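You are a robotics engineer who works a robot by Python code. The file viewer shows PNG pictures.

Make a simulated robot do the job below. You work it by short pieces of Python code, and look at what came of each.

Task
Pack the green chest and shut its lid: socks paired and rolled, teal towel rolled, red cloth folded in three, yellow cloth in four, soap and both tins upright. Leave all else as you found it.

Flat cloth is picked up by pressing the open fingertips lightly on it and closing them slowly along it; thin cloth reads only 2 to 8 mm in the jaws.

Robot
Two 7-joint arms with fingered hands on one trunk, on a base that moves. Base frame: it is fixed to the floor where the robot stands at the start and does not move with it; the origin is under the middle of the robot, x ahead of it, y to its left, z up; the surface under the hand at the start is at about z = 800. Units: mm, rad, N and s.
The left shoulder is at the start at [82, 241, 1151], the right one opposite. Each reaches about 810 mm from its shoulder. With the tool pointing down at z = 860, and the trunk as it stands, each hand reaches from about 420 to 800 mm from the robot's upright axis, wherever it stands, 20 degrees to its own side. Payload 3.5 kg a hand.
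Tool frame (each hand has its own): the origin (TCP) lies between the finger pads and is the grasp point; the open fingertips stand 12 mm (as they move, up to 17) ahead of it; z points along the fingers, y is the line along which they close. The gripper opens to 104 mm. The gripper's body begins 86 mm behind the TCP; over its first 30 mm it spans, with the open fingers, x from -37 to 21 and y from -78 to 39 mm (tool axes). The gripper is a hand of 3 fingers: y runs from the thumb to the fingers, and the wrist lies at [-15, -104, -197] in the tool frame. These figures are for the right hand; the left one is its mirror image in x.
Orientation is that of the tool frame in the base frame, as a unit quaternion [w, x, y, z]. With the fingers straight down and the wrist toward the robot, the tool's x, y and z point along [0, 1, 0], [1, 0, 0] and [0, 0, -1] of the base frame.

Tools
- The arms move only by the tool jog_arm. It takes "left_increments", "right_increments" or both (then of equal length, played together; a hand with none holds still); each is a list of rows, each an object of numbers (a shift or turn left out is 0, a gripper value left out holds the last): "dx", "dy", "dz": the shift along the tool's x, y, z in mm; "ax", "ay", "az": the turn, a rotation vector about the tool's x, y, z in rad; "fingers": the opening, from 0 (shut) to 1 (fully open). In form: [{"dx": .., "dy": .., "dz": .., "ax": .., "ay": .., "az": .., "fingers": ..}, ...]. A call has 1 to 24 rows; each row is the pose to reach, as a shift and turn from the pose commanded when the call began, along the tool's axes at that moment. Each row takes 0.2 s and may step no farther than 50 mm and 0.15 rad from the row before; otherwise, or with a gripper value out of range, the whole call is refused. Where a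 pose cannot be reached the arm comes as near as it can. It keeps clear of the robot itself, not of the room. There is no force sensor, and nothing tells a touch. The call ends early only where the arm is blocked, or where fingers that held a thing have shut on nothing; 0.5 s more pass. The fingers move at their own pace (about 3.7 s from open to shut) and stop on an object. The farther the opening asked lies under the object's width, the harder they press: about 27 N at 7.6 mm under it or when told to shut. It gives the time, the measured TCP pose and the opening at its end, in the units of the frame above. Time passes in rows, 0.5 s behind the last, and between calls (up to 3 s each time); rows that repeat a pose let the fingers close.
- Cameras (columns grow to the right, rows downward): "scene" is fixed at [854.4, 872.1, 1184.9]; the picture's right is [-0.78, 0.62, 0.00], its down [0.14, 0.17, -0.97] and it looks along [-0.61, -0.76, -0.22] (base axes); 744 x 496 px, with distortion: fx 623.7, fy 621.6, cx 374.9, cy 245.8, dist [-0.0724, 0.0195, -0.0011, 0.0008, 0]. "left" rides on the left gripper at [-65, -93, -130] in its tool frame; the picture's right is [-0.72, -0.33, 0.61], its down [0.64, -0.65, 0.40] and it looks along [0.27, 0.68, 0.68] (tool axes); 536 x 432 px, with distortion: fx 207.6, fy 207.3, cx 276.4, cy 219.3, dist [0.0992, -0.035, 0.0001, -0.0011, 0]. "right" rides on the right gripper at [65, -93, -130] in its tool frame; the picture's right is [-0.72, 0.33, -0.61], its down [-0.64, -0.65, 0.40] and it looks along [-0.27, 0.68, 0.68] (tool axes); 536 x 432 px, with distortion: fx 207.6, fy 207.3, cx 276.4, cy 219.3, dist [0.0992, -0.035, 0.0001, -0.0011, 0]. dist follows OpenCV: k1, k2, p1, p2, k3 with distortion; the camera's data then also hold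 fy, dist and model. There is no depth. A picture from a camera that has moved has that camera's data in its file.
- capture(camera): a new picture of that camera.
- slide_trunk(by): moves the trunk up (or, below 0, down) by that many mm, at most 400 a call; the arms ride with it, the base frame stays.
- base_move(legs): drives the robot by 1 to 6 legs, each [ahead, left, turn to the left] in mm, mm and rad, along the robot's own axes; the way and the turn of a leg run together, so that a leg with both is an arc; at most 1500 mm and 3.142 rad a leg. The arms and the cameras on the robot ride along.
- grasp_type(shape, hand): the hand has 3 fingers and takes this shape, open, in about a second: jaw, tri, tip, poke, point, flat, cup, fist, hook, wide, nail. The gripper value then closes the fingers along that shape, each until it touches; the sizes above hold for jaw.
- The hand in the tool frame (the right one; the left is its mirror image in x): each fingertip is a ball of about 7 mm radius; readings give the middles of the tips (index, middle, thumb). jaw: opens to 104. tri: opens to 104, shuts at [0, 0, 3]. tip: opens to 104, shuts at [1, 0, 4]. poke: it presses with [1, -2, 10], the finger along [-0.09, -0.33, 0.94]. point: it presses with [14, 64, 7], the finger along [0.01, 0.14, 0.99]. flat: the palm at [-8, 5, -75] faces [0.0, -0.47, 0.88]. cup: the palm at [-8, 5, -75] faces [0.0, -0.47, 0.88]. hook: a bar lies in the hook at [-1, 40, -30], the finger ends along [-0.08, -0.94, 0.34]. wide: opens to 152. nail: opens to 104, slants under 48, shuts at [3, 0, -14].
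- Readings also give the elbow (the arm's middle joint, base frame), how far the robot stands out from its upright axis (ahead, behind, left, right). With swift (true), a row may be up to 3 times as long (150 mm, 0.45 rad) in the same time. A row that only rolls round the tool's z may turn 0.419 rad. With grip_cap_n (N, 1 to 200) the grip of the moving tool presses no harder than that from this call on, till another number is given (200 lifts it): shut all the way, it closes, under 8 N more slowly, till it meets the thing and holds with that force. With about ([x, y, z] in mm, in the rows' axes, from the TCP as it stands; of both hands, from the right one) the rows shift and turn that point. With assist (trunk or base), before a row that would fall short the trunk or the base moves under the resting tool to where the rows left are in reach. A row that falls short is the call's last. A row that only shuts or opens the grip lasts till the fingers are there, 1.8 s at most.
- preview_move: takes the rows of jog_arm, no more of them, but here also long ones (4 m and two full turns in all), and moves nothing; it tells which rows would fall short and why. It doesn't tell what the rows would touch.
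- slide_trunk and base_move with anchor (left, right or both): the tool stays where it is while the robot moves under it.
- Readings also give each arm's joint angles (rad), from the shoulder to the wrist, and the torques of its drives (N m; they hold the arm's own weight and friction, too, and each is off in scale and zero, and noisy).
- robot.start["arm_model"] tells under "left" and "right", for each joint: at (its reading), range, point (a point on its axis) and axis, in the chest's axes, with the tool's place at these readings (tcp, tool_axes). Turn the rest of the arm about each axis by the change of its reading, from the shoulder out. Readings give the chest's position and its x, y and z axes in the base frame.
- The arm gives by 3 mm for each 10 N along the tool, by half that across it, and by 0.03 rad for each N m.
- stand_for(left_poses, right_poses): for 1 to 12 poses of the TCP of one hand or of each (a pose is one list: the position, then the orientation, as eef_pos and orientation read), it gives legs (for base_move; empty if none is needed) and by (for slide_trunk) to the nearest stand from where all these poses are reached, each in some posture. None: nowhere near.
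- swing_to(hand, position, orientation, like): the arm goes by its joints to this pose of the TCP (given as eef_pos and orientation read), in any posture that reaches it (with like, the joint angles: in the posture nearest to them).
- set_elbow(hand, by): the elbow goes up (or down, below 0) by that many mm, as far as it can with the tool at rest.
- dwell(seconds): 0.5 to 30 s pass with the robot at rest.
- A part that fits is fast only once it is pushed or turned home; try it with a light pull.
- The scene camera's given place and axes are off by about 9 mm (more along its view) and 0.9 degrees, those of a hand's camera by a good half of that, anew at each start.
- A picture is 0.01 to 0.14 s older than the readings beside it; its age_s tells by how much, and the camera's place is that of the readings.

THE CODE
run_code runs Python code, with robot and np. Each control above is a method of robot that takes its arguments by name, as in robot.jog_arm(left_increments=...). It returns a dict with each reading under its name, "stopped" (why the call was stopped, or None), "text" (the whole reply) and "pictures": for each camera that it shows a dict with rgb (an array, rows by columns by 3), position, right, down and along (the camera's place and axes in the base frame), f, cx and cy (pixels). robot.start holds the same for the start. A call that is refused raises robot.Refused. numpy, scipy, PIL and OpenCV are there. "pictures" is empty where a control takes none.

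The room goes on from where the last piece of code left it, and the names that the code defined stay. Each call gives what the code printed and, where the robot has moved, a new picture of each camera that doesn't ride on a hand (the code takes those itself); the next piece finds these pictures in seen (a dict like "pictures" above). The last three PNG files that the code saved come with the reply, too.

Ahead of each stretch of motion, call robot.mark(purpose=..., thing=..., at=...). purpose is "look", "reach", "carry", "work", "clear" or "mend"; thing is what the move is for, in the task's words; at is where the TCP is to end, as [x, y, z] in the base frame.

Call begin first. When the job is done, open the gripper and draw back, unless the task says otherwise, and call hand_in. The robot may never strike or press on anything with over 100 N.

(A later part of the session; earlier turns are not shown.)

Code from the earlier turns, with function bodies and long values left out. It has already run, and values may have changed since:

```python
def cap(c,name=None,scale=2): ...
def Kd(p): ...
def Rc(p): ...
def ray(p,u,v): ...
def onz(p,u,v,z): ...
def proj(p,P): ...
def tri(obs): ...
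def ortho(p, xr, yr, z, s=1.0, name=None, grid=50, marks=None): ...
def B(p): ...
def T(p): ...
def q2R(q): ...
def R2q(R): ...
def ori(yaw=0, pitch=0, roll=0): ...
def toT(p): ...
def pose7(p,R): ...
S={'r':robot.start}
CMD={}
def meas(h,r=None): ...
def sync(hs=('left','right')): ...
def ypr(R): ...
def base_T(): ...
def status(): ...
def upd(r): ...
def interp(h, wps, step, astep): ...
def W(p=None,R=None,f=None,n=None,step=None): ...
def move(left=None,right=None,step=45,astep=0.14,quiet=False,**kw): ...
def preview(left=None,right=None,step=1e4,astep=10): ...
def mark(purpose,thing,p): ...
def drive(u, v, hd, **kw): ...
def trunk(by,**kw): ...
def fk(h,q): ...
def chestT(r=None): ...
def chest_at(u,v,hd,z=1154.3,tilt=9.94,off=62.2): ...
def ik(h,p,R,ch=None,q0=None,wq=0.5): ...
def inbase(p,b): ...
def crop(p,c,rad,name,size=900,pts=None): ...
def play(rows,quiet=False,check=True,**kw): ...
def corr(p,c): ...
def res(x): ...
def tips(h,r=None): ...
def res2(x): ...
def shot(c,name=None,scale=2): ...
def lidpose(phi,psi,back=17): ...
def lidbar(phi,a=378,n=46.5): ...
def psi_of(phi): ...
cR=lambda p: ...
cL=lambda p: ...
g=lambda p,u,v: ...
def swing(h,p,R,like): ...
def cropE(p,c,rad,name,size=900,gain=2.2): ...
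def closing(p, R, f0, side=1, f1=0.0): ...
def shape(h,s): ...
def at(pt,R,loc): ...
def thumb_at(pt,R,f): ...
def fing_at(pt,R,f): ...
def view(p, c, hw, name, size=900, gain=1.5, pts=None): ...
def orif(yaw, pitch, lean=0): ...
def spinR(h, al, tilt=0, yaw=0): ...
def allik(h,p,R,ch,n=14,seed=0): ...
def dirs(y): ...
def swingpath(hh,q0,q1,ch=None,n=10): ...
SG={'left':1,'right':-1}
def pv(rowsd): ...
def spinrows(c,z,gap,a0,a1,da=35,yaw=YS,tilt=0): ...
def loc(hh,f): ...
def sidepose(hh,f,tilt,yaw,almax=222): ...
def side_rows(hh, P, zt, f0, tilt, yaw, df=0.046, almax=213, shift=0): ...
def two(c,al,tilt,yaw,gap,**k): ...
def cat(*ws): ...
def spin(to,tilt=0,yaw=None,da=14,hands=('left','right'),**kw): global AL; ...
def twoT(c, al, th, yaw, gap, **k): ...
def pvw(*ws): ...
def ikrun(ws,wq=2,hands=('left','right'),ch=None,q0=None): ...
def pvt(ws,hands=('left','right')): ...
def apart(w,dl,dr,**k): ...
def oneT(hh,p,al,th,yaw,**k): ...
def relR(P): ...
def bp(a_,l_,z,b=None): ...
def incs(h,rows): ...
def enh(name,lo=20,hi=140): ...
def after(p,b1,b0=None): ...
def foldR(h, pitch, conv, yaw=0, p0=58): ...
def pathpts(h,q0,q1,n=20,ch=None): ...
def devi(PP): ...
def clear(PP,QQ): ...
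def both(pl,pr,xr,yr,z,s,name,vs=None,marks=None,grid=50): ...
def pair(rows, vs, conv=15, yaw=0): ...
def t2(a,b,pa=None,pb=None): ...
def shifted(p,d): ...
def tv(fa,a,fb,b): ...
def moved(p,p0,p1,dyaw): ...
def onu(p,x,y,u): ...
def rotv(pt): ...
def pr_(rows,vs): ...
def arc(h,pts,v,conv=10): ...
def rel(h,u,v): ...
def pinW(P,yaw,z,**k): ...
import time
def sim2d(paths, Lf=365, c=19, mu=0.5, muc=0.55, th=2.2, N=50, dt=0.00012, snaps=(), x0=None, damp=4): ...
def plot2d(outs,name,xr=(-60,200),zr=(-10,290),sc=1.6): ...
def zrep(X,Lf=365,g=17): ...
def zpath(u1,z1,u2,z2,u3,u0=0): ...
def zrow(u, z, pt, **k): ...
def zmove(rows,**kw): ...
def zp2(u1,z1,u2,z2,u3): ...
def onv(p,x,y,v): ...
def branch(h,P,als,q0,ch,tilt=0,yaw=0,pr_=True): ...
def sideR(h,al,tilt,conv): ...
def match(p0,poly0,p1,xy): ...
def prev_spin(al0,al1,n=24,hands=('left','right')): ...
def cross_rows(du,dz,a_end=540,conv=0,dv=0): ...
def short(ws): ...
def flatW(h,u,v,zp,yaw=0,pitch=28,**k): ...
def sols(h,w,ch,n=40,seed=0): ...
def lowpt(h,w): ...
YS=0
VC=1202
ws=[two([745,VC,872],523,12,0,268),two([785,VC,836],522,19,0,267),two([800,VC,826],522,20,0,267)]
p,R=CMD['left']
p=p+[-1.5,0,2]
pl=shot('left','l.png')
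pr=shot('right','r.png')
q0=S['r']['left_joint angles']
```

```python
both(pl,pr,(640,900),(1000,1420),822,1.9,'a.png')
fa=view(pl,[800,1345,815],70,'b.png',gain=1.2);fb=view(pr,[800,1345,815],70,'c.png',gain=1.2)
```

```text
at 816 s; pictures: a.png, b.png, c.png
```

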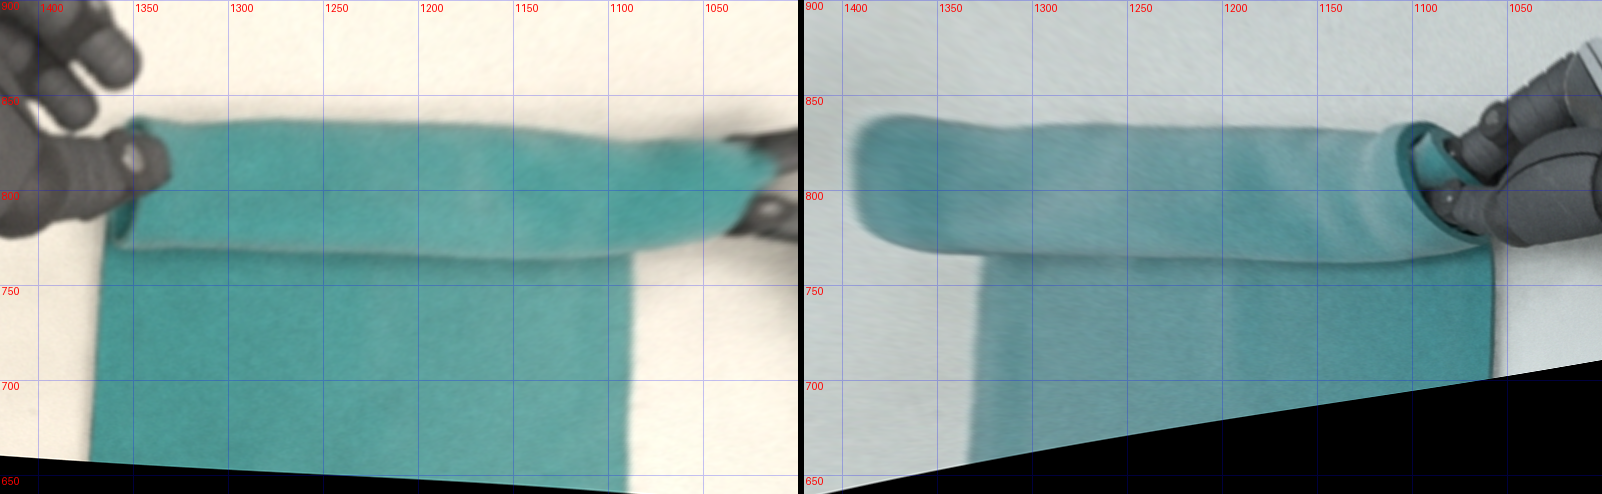

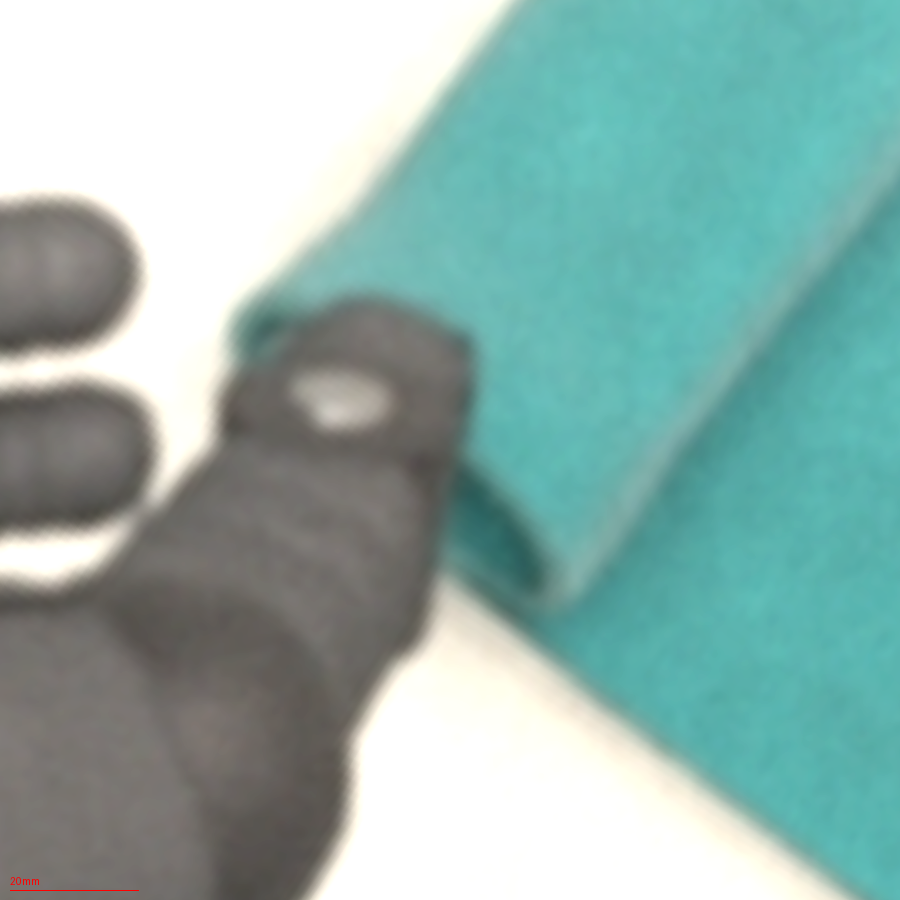

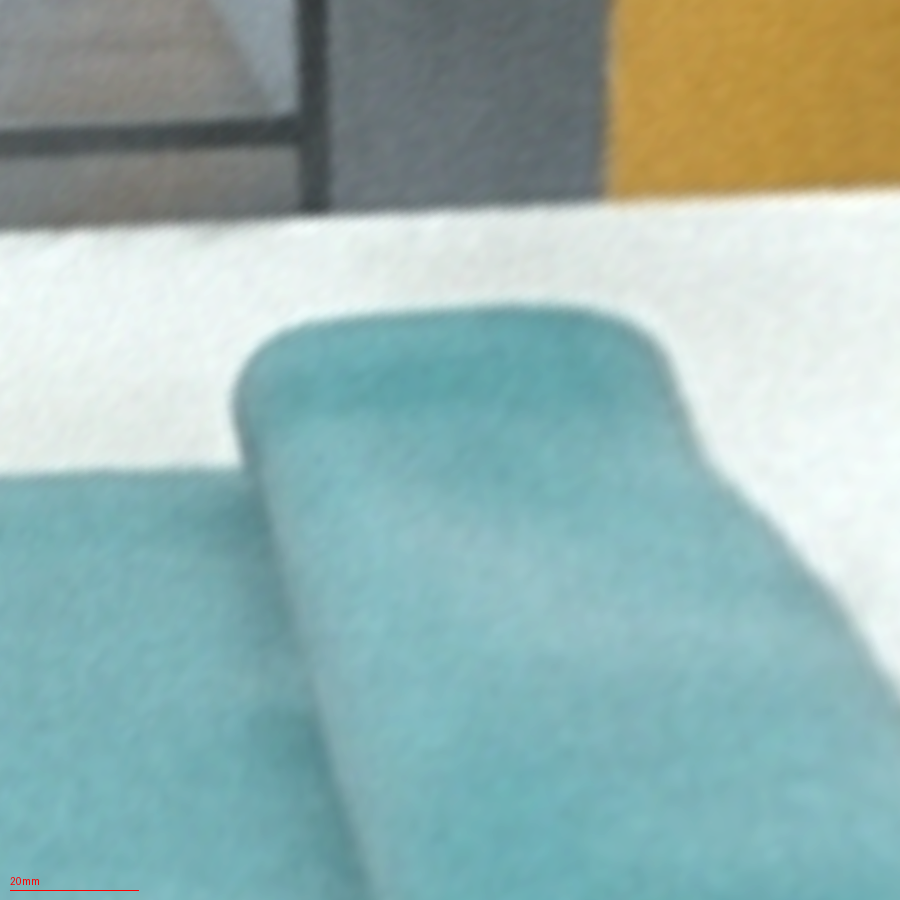

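```python
mark('clear','teal towel',[790,1004,950])
p,R=CMD['right'];p=p+[-1.5,0,2]
move(right=[W(p,R,f=.08,n=3),W(p-R[:,2]*14,R,n=2),W(p-R[:,2]*45,R,n=2),W([790,1004,950],spinR('right',515,35,0),f=.15,n=4)])
pl=shot('left'); pr=shot('right')
both(pl,pr,(640,900),(1000,1420),822,1.9,'a.png')
GO={}
for h in SG:
    q0=S['r'][h+'_joint angles']
    for zp,yaw,dv in ((960,25,135),(970,32,150)):
        w=flatW(h,800,VC+SG[h]*dv,zp,yaw);q,e,pts=ik(h,w['p'],w['R'],None,[1.3,.5,-1.5,1.5,0,-.8,1.5]);PP=pathpts(h,q0,q);GO[h,yaw]=(w,q)
        print(h,w['p'].round(),q.round(2),round(e,1),'dev',devi(PP).round(),'minz',PP[:,:,2].min(0).round(),'minv',(SG[h]*(PP[:,:,1]-VC)).min(0).round())
```

```text
t 819.3 stopped None base [ 163.  1199.9   -0.3] chest [ 223. 1202. 1159.] trunk [-254.0, 500.0]
  left [ 788.2 1400.7  950.9] [ 14.9 -20.3 -52.5] w 14.4 err [-1.8  0.7  0.9] elb [ 432. 1626. 1006.] q [ 0.96  0.7  -0.53  1.52 -1.91  1.14 -2.03]
  right [ 788.6 1003.7  950.7] [-15.3 -20.4  52.2] w 14.8 err [-1.4 -0.3  0.7] elb [ 433.  780. 1006.] q [ 0.97  0.69 -0.54  1.52 -1.92  1.14 -2.02]
left [ 825. 1317.  891.] [ 1.49  0.69 -1.67  1.61  0.24 -0.52  1.3 ] 0.0 dev 180.0 minz [ 891.  950.  920.  863.  980. 1017. 1047. 1005.] minv [ 70. 116.  16.  98.  96. 206. 308. 410.]
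left [ 822. 1329.  901.] [ 1.63  0.74 -1.85  1.59  0.27 -0.31  1.33] 0.0 dev 170.0 minz [ 901.  954.  930.  873.  990. 1027. 1047. 1005.] minv [ 61. 148.  11.  91. 101. 229. 324. 418.]
right [ 825. 1087.  891.] [ 1.49  0.68 -1.67  1.6   0.24 -0.52  1.3 ] 0.0 dev 180.0 minz [ 891.  950.  920.  863.  980. 1017. 1048. 1006.] minv [ 69. 116.  16.  97.  96. 207. 308. 409.]
right [ 822. 1075.  901.] [ 1.64  0.72 -1.85  1.58  0.27 -0.31  1.34] 0.0 dev 170.0 minz [ 901.  954.  930.  873.  990. 1027. 1048. 1006.] minv [ 60. 148.  10.  90. 101. 229. 323. 417.]
at 819 s; pictures: scene, a.png
```

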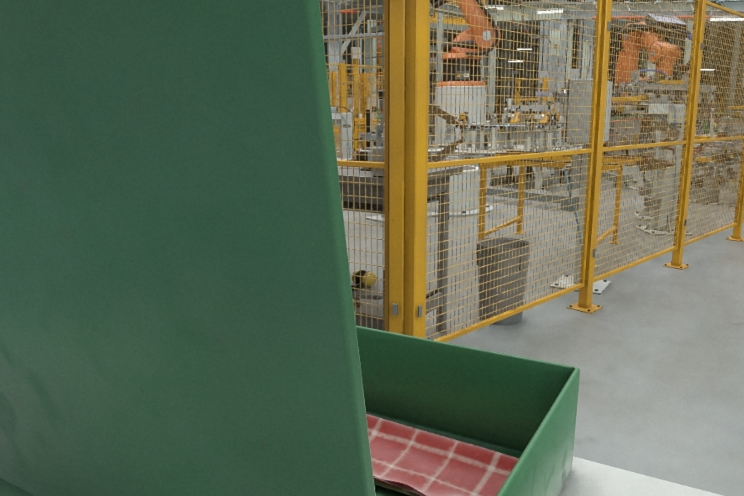

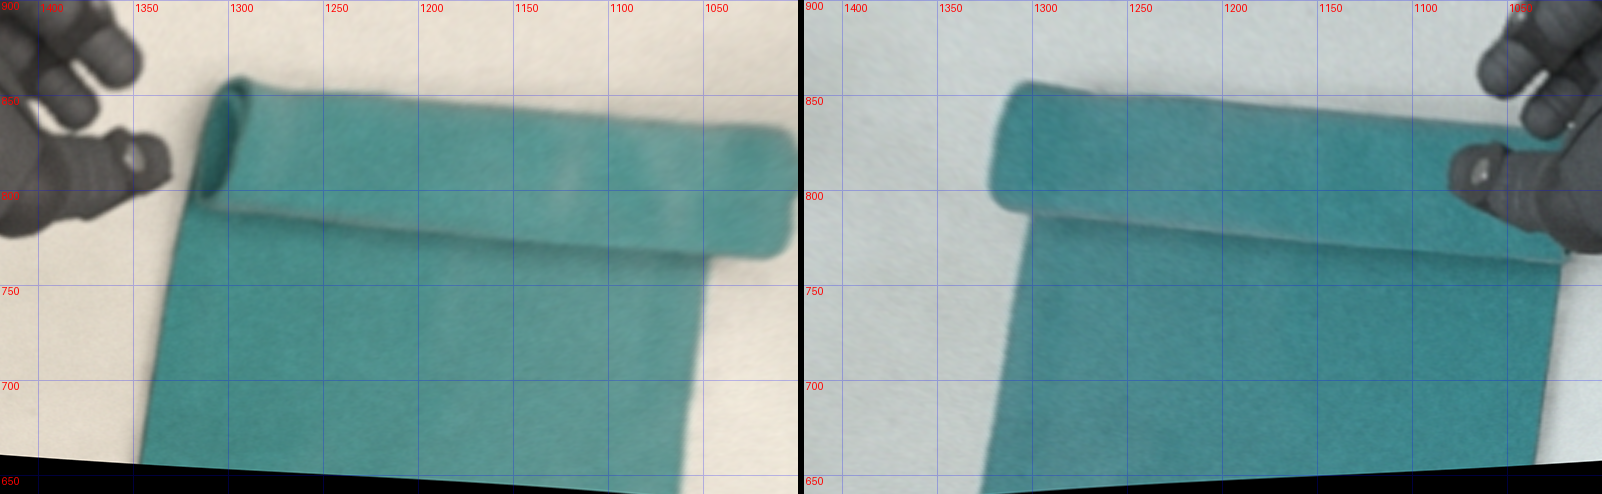

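```python
mark('reach','teal towel',[825,1200,891])
for h in SG:
    w,q=GO[h,25];swing(h,w['p'],w['R'],q)
for h in SG: shape(h,'flat')
print(S['r']['left_fingertips'],S['r']['right_fingertips']);print(tips('left').round(),tips('right').round())
pl=shot('left','l.png'); pr=shot('right','r.png')
```

```text
goal [ 1.49  0.69 -1.67  1.61  0.24 -0.52  1.3 ] 0.0 path [[797.0, 1293.0, 1050.0], [829.0, 1272.0, 1075.0], [850.0, 1283.0, 1001.0]]
t 823.4 stopped None base [ 163.1 1199.9   -0.3] chest [ 223. 1202. 1161.] trunk [-254.0, 500.0]
  left [ 824.  1316.7  890.8] [-24.9  28.   -0.1] w 14.8 err [0. 0. 0.] elb [ 486. 1612. 1090.] q [ 1.48  0.69 -1.66  1.61  0.23 -0.53  1.3 ]
  right [ 788.3 1003.9  950.8] [-15.1 -20.4  52.3] w 14.8 err [-1.7 -0.1  0.8] elb [ 432.  780. 1007.] q [ 0.97  0.69 -0.54  1.51 -1.92  1.14 -2.03]
goal [ 1.49  0.68 -1.67  1.6   0.24 -0.52  1.3 ] 0.0 path [[797.0, 1112.0, 1050.0], [829.0, 1132.0, 1074.0], [850.0, 1121.0, 1000.0]]
t 827.6 stopped None base [ 163.  1199.9   -0.3] chest [ 223. 1202. 1159.] trunk [-254.0, 500.0]
  left [ 824.1 1316.6  891.2] [-25.1  28.1   0.2] w 14.8 err [ 0.1 -0.1  0.4] elb [ 486. 1612. 1090.] q [ 1.48  0.7  -1.66  1.61  0.23 -0.53  1.3 ]
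  right [ 824.4 1087.   891. ] [24.9 28.1  0. ] w 14.8 err [0. 0. 0.] elb [ 485.  793. 1091.] q [ 1.49  0.68 -1.68  1.6   0.23 -0.52  1.31]
flat 95.9 [[-10.9, 92.8, -20.4], [11.2, 100.8, -14.1], [-47.3, 51.6, -44.0]] None
flat 95.9 [[10.8, 91.3, -18.7], [-11.2, 101.2, -14.6], [45.3, 54.0, -44.8]] None
[[-12.1, 96.4, -23.6], [10.8, 106.1, -18.7], [-40.4, 56.6, -47.6]] [[10.8, 91.3, -18.7], [-11.2, 101.2, -14.6], [45.3, 54.0, -44.8]]
[[ 886. 1274.  957.]
 [ 905. 1290.  957.]
 [ 832. 1268.  959.]] [[ 885. 1127.  950.]
 [ 904. 1112.  951.]
 [ 829. 1140.  956.]]
at 829 s; pictures: scene, l.png, r.png
```

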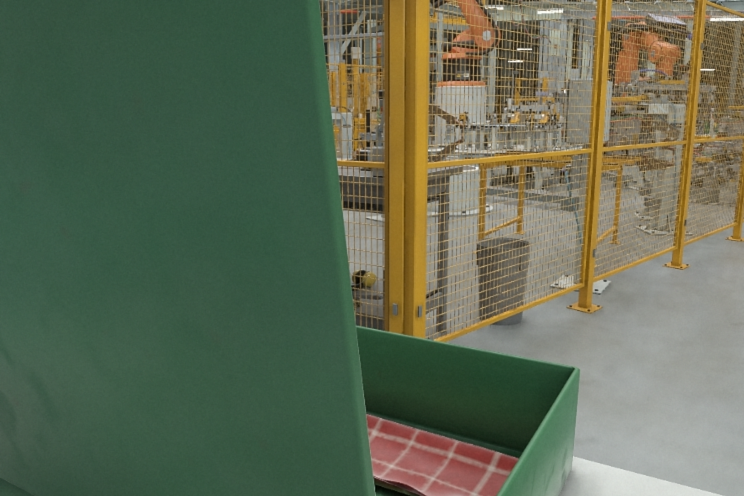

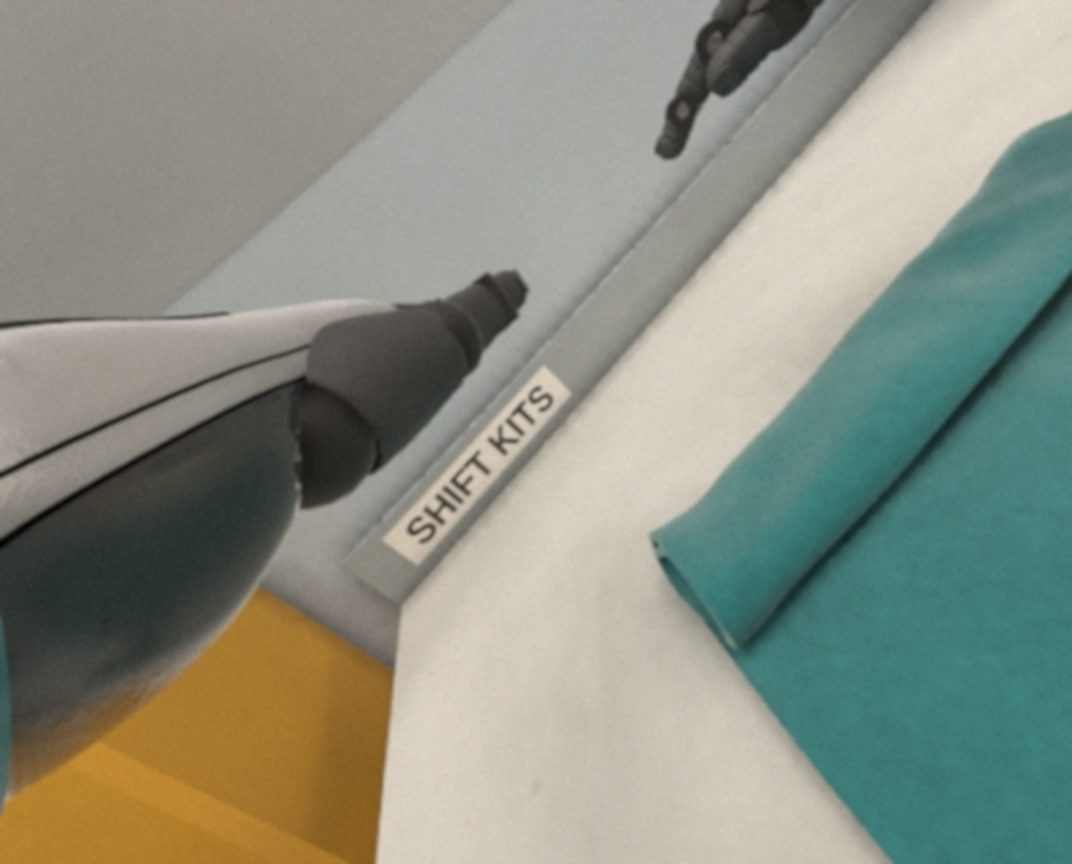

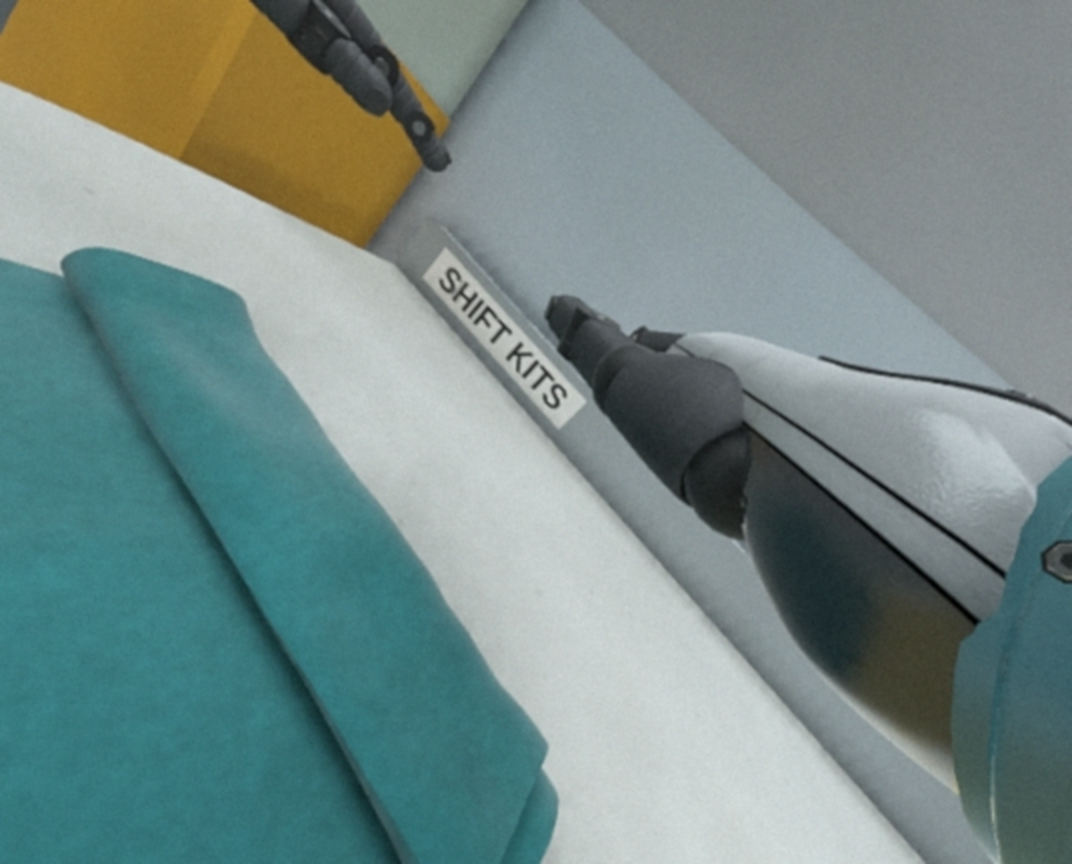

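```python
p,R=meas('left');o=np.array(pl['position']);print('cam',o.round())
for xy in ((303,507),(350,490),(400,440),(465,375),(270,575),(200,665),(100,745),(10,795)):
    r=ray(pl,xy[0]/2,xy[1]/2);rt=R.T@r;ot=R.T@(o-p)
    t=(0-ot[0])/rt[0];t2_=(-15-ot[0])/rt[0];print(xy,'x=0',(ot+rt*t).round(),'z',(o+r*t)[2].round(),'| x=-15',(ot+rt*t2_).round(),(o+r*t2_)[2].round())
print(t2((735,647),(63,265)),t2((655,535),(243,297)))
both(pl,pr,(640,900),(980,1400),803,1.9,'a.png')
```

```text
cam [ 669. 1321.  954.]
(303, 507) x=0 [  0. -36. -93.] z 956.0 | x=-15 [ -15.  -51. -100.] 955.0
(350, 490) x=0 [  0. -28. -84.] z 952.0 | x=-15 [-15. -45. -93.] 952.0
(400, 440) x=0 [  0.  -4. -70.] z 951.0 | x=-15 [-15. -26. -83.] 952.0
(465, 375) x=0 [  0.  66. -30.] z 948.0 | x=-15 [-15.  27. -52.] 950.0
(270, 575) x=0 [ -0. -51. -96.] z 952.0 | x=-15 [ -15.  -62. -103.] 952.0
(200, 665) x=0 [   0.  -64. -102.] z 951.0 | x=-15 [ -15.  -72. -107.] 952.0
(100, 745) x=0 [   0.  -72. -109.] z 953.0 | x=-15 [ -15.  -78. -112.] 953.0
(10, 795) x=0 [   0.  -76. -114.] z 956.0 | x=-15 [ -15.  -81. -116.] 955.0
(array([ 791., 1311.,  813.]), [array([0.3, 0.2]), array([ 0.3, -0.1])]) (array([ 850., 1293.,  829.]), [array([-1.1, -0.9]), array([-1.2,  0.6])])
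at 829 s; pictures: a.png
```

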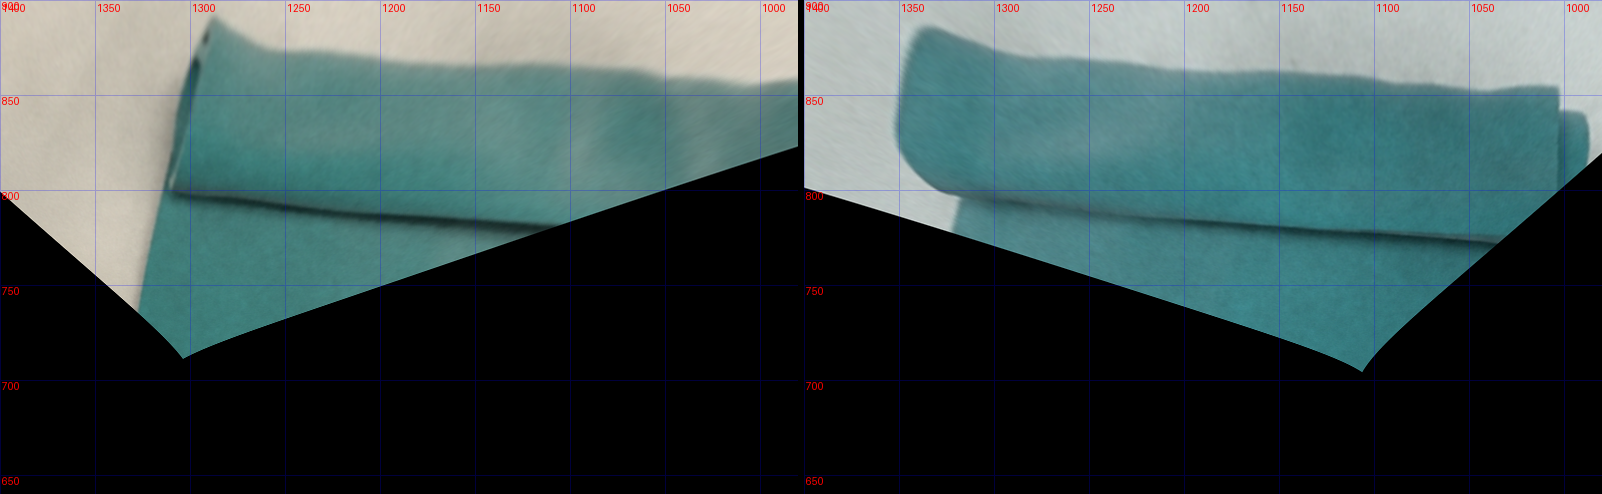

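```python
A_=np.array([0,.882,.471]);N_=np.array([0,-.471,.882])
def palmW(h,c,hd,s,zc,half=85,yaw=10,pitch=24,**k):
    # c: middle of the roll; hd: heading of its normal; s: place of the contact along the hand
    f_,l_=dirs(hd);R=ori(hd-SG[h]*yaw,pitch,0)
    P=np.array([c[0],c[1],zc])+l_*SG[h]*half
    return W(P-R@(np.array([8*SG[h],5,-75])+9.5*N_+s*A_),R,**k)
def strokeW(h,w0,adv,hd,dzc,**k):
    f_,l_=dirs(hd);return W(w0['p']-f_*2*adv+[0,0,dzc+adv*np.sin(np.radians(4))],w0['R'],**k)
W0={h:palmW(h,(809,1165),-5,-20,818.5) for h in SG}
up={h:W(W0[h]['p']+[0,0,35],W0[h]['R']) for h in SG}
ws=[up,{h:dict(W0[h],n=3) for h in SG},{h:strokeW(h,W0[h],62-SG[h]*2,-7,3,step=22) for h in SG},{h:strokeW(h,W0[h],125-SG[h]*4,-7,6,step=22) for h in SG}]
ikrun(ws);print(pvt(ws))
mark('work','teal towel',(ws[3]['left']['p']+ws[3]['right']['p'])/2)
move(**cat(*ws[:2]))
pl=shot('left','a.png');
move(**cat(ws[2]))
pl=shot('left','l.png'); pr=shot('right','r.png')
```

```text
left [ 1.3   0.23 -1.63  1.09  0.09 -0.63  1.44] 0.0 elb [ 515. 1482. 1028.] wr [ 694. 1290.  929.] cam [ 709. 1203.  872.]
left [ 1.23  0.17 -1.62  0.95 -0.01 -0.55  1.5 ] 0.0 elb [ 508. 1465. 1009.] wr [ 694. 1290.  894.] cam [ 709. 1203.  837.]
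left [ 1.13  0.46 -1.63  1.63 -0.16 -0.95  1.56] 0.0 elb [ 475. 1550.  992.] wr [ 575. 1305.  901.] cam [ 590. 1217.  844.]
left [ 0.99  0.61 -1.7   2.07 -0.34 -1.27  1.59] 0.0 elb [ 434. 1591.  973.] wr [ 453. 1319.  908.] cam [ 469. 1232.  851.]
right [ 1.29  0.41 -1.63  1.29  0.04 -0.8   1.55] 0.0 elb [ 500.  867. 1029.] wr [ 674. 1062.  929.] cam [ 704. 1145.  872.]
right [ 1.22  0.36 -1.63  1.17 -0.05 -0.73  1.61] 0.0 elb [ 495.  881. 1011.] wr [ 674. 1062.  894.] cam [ 704. 1145.  837.]
right [ 1.11  0.55 -1.66  1.76 -0.19 -1.15  1.67] 0.0 elb [461. 828. 994.] wr [ 547. 1078.  901.] cam [ 577. 1161.  844.]
right [ 0.96  0.58 -1.76  2.13 -0.39 -1.53  1.68] 0.0 elb [428. 819. 963.] wr [ 418. 1093.  909.] cam [ 448. 1177.  852.]
every row is in reach
t 831.2 stopped None base [ 163.  1199.9   -0.3] chest [ 223. 1202. 1159.] trunk [-254.0, 500.0]
  left [ 859.4 1229.3  756.4] [-15.2  24.    0. ] w 0.0 err [ 0.1 -0.6  0.4] elb [ 507. 1464. 1007.] q [ 1.23  0.17 -1.6   0.95 -0.01 -0.55  1.48]
  right [ 846.9 1092.5  756.6] [ 5.1 23.9  0.1] w 0.0 err [-0.3  0.1  0.6] elb [ 492.  880. 1006.] q [ 1.2   0.36 -1.58  1.18 -0.05 -0.73  1.57]
t 833.1 stopped None base [ 163.1 1199.9   -0.3] chest [ 223. 1202. 1160.] trunk [-254.0, 500.0]
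  left [ 740.9 1244.6  763.7] [-15.   24.1   0.1] w 0.0 err [0.7 0.1 0.5] elb [ 472. 1550.  989.] q [ 1.11  0.46 -1.61  1.63 -0.16 -0.95  1.54]
  right [ 720.3 1107.2  763.5] [ 5.1 23.9  0.1] w 0.0 err [ 0.1 -0.8  0. ] elb [456. 827. 990.] q [ 1.08  0.55 -1.63  1.76 -0.19 -1.14  1.64]
at 833 s; pictures: scene, a.png, l.png, r.png
```

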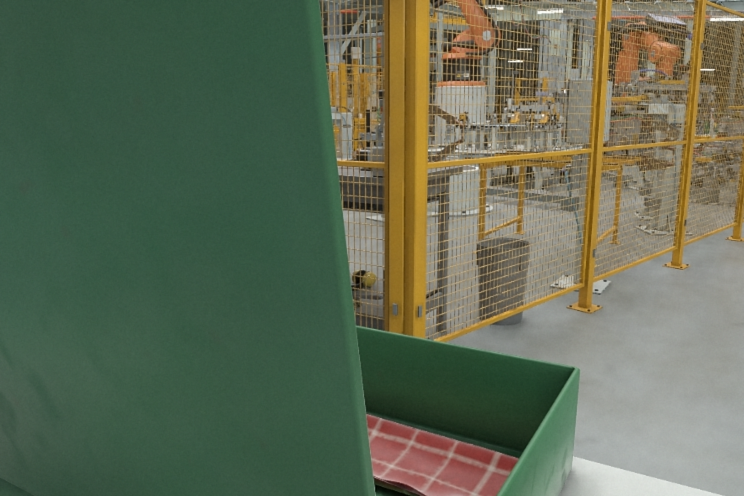

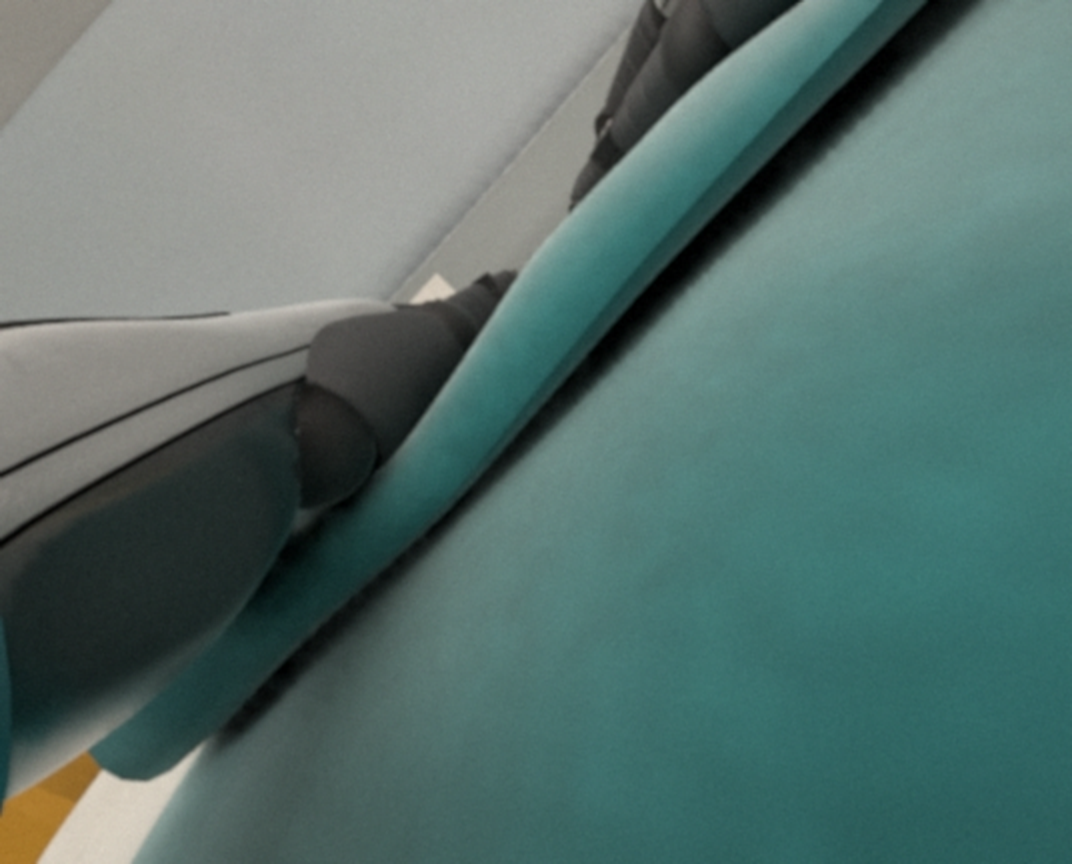

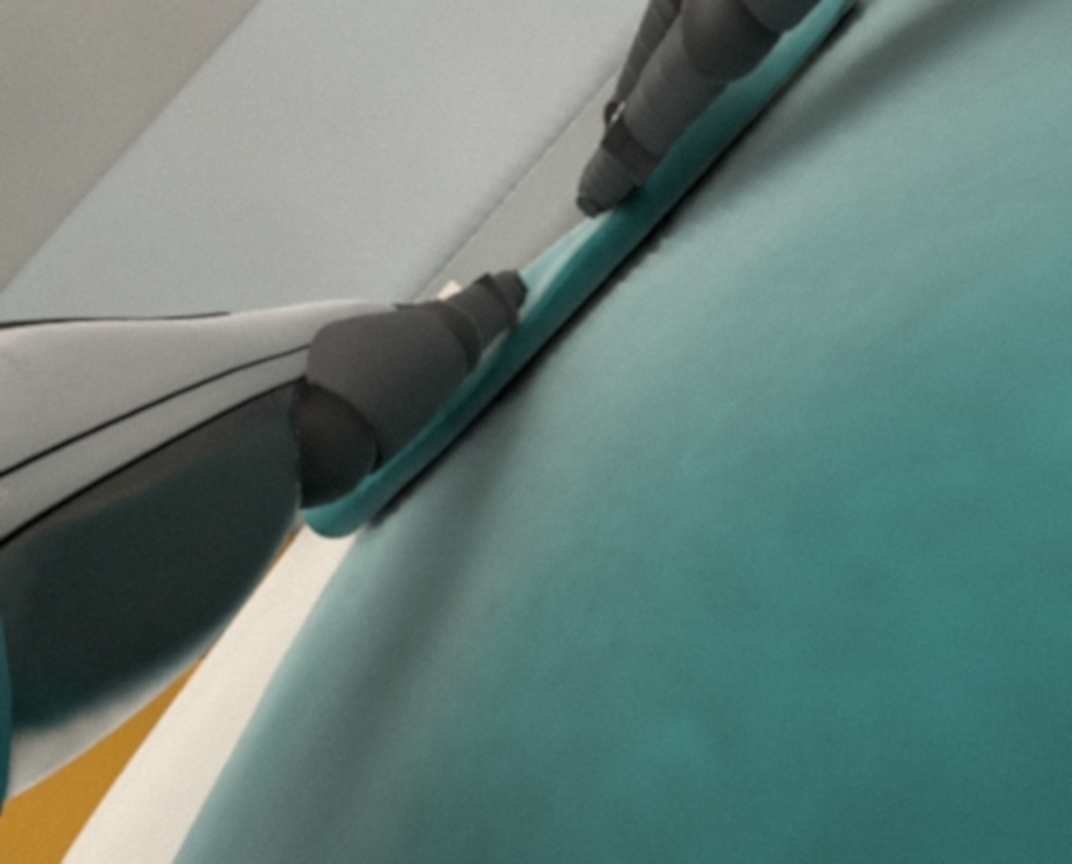

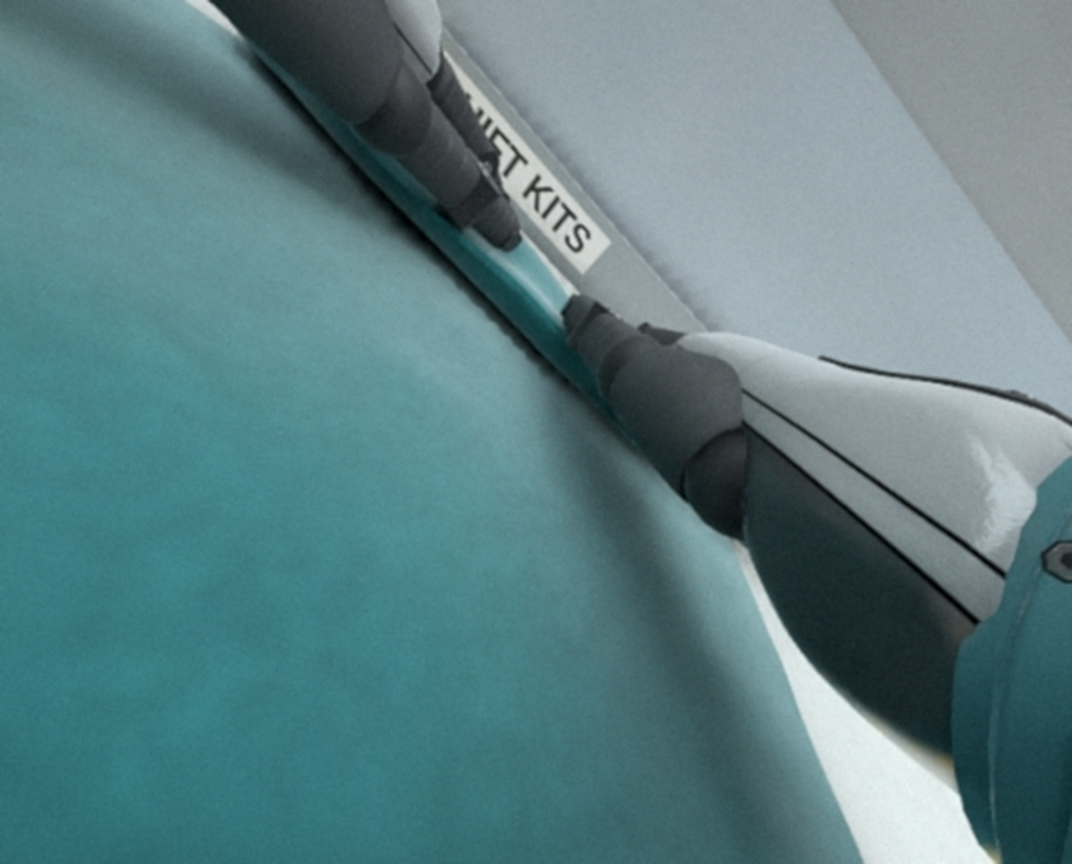

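```python
print([onz(pl,x/2,y/2,804.5).round() for x,y in ((378,522),(500,395),(600,295),(750,135),(855,8))])
print([onz(pr,x/2,y/2,804.5).round() for x,y in ((255,55),(400,212),(530,340),(610,415))])
print('side',[onz(pl,x/2,y/2,803).round() for x,y in ((355,540),(260,700),(175,860))],[onz(pr,x/2,y/2,803).round() for x,y in ((735,548),(860,860))])
print(tips('left').round(),tips('right').round())
```

```text
[array([ 767., 1301.,  804.]), array([ 764., 1227.,  804.]), array([ 752., 1173.,  804.]), array([ 746., 1100.,  804.]), array([ 762., 1030.,  804.])]
[array([ 779., 1312.,  804.]), array([ 765., 1234.,  804.]), array([ 768., 1161.,  804.]), array([ 775., 1107.,  804.])]
side [array([ 786., 1323.,  803.]), array([ 714., 1340.,  803.]), array([ 676., 1343.,  803.])] [array([ 764., 1013.,  803.]), array([ 638., 1027.,  803.])]
[[ 813. 1215.  826.]
 [ 830. 1232.  824.]
 [ 762. 1197.  830.]] [[ 797. 1127.  825.]
 [ 811. 1104.  825.]
 [ 749. 1151.  830.]]
at 833 s; pictures: none, as the robot has not moved
```

```python
def simfree(x,h,c=20,mu=.45,muc=.55,th=3.2,T=1.5,dt=1.2e-4,damp=12,walls=None):
    g=9810.;kb=g*c**3/h;ks=1.2e9/h;m=h;v=np.zeros_like(x);N=x.shape[1]
    I,J=np.meshgrid(np.arange(N),np.arange(N-1),indexing='ij');far=np.abs(I-J-.5)>2.6
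    for it in range(int(T/dt)):
        e=np.diff(x);l=np.abs(e);t=e/l;F=np.full_like(x,-1j*g*m);f=(ks*(l-h)+2e3*(np.diff(v)*t.conj()).real)*t
        a=np.angle(t[:,1:]/t[:,:-1]);M=kb*a;Q=np.zeros(e.shape);Q[:,:-1]-=M;Q[:,1:]+=M;f=f+Q*1j*t/l
        F[:,:-1]+=f;F[:,1:]-=f
        if it%40==0:
            d=np.abs(x[:,:,None]-(x[:,None,:-1]+e[:,None]/2));b_,i_,j_=np.nonzero((d<h*.6+th+2)&far)
        if len(b_):
            r=(x[b_,i_]-x[b_,j_])/e[b_,j_];s=np.clip(r.real,0,1);dd=x[b_,i_]-x[b_,j_]-s*e[b_,j_];n=np.abs(dd);ok=(n<th)&(r.real>-.15)&(r.real<1.15)
            if ok.any():
                b,i,j,s,n=b_[ok],i_[ok],j_[ok],s[ok],n[ok];nn=dd[ok]/n;vr=(v[b,i]-v[b,j]*(1-s)-v[b,j+1]*s)*nn.conj()
                fn=np.maximum(3e6*(th-n)-1.5e3*vr.real,0);ft=-np.clip(vr.imag*8e3,-muc*fn,muc*fn);ff=(fn+1j*ft)*nn
                np.add.at(F,(b,i),ff);np.add.at(F,(b,j),-ff*(1-s));np.add.at(F,(b,j+1),-ff*s)
        v+=dt*(F/m-damp*v)
        pen=np.maximum(-(x.imag-th/2)/dt-v.imag,0);v=v+1j*pen-np.clip(v.real,-mu*pen,mu*pen)
        x=x+dt*v
    return x
def spiral(r0,Lw,L,h,th=3.3,rot=0):
    ph=np.linspace(0,40,8000);r=r0+th*ph/2/np.pi;s=np.r_[0,np.cumsum(r[1:]*np.diff(ph))];pe=np.interp(Lw,s,ph);re=np.interp(Lw,s,r)
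    ss=np.arange(0,L+1e-6,h);P=np.interp(ss,s,r)*np.exp(-1j*(np.interp(ss,s,ph)-pe+np.pi/2+rot))
    P=np.where(ss>Lw,-1j*re-(ss-Lw),P);return P+1j*(re+2)
def shp(x,n=None):
    y=x[:n];t=np.diff(y);return 'w %.0f h %.0f turns %.2f'%(np.ptp(y.real)+3,np.ptp(y.imag)+3,abs(np.angle(t[1:]/t[:-1]).sum())/2/np.pi)
h_=505/80
for c in (16,20):
    X=np.array([spiral(18,235,505,h_),spiral(22,235,505,h_),spiral(23,505,505,h_),spiral(17,505,505,h_),spiral(12,505,505,h_),spiral(20,400,505,h_)])
    t0=time.time();Y=simfree(X,h_,c=c);print(c,[shp(y,n) for y,n in zip(Y,(38,38,None,None,None,64))],round(time.time()-t0))
plot2d({'end':np.c_[Y[:,:1],Y]},'a.png',xr=(-70,70),zr=(-5,70),sc=2.8)
```

```text
16 ['w 63 h 24 turns 1.52', 'w 73 h 25 turns 1.50', 'w 87 h 27 turns 3.02', 'w 73 h 33 turns 3.58', 'w 63 h 36 turns 4.05', 'w 76 h 28 turns 2.53'] 2
20 ['w 59 h 32 turns 1.56', 'w 94 h 30 turns 1.00', 'w 84 h 35 turns 3.03', 'w 70 h 40 turns 3.52', 'w 60 h 42 turns 4.01', 'w 71 h 37 turns 2.48'] 2
at 833 s; pictures: a.png
```

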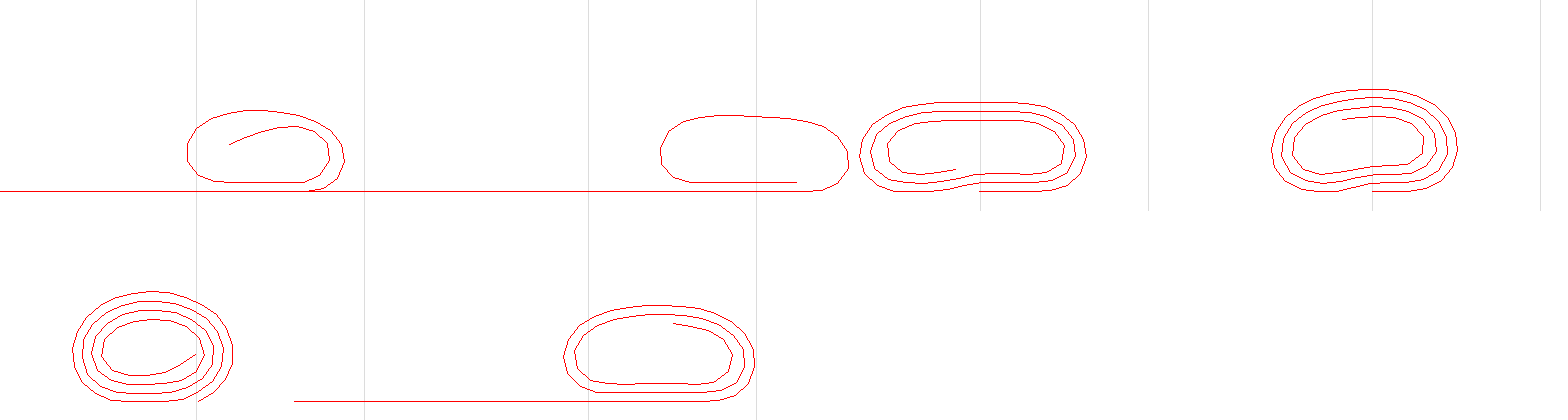

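```python
mark('mend','teal towel',[790,1165,930])
move(left=[W(CMD['left'][0]+[0,0,50],CMD['left'][1],n=2),W([790,1320,930],ori(-22,10,-12),n=4)],right=[W(CMD['right'][0]+[0,0,50],CMD['right'][1],n=2),W([770,1015,930],ori(12,10,12),n=4)])
for h in SG: shape(h,'jaw')
pl=shot('left','l.png'); pr=shot('right','r.png')
both(pl,pr,(480,900),(980,1400),808,1.9,'a.png')
```

```text
t 834.8 stopped None base [ 163.  1199.9   -0.3] chest [ 223. 1202. 1160.] trunk [-254.0, 500.0]
  left [ 791.5 1319.8  930.9] [-22.2  10.2 -11.9] w 0.0 err [ 1.5 -0.2  0.9] elb [ 489. 1618. 1135.] q [ 1.66  0.72 -1.64  1.6   1.16 -0.65  0.74]
  right [ 770.8 1014.7  931. ] [12.  10.1 12.1] w 0.0 err [ 0.8 -0.3  1. ] elb [ 446.  741. 1124.] q [ 1.57  0.91 -1.54  1.77  0.99 -0.75  0.92]
jaw 99.1 [[-5.4, 56.8, 3.2], [11.1, 61.0, 2.8], [-10.5, -52.2, 3.5]] None
jaw 96.7 [[6.2, 59.4, 1.5], [-10.8, 61.7, 3.8], [10.4, -52.1, 3.4]] None
at 837 s; pictures: scene, l.png, r.png, a.png
```

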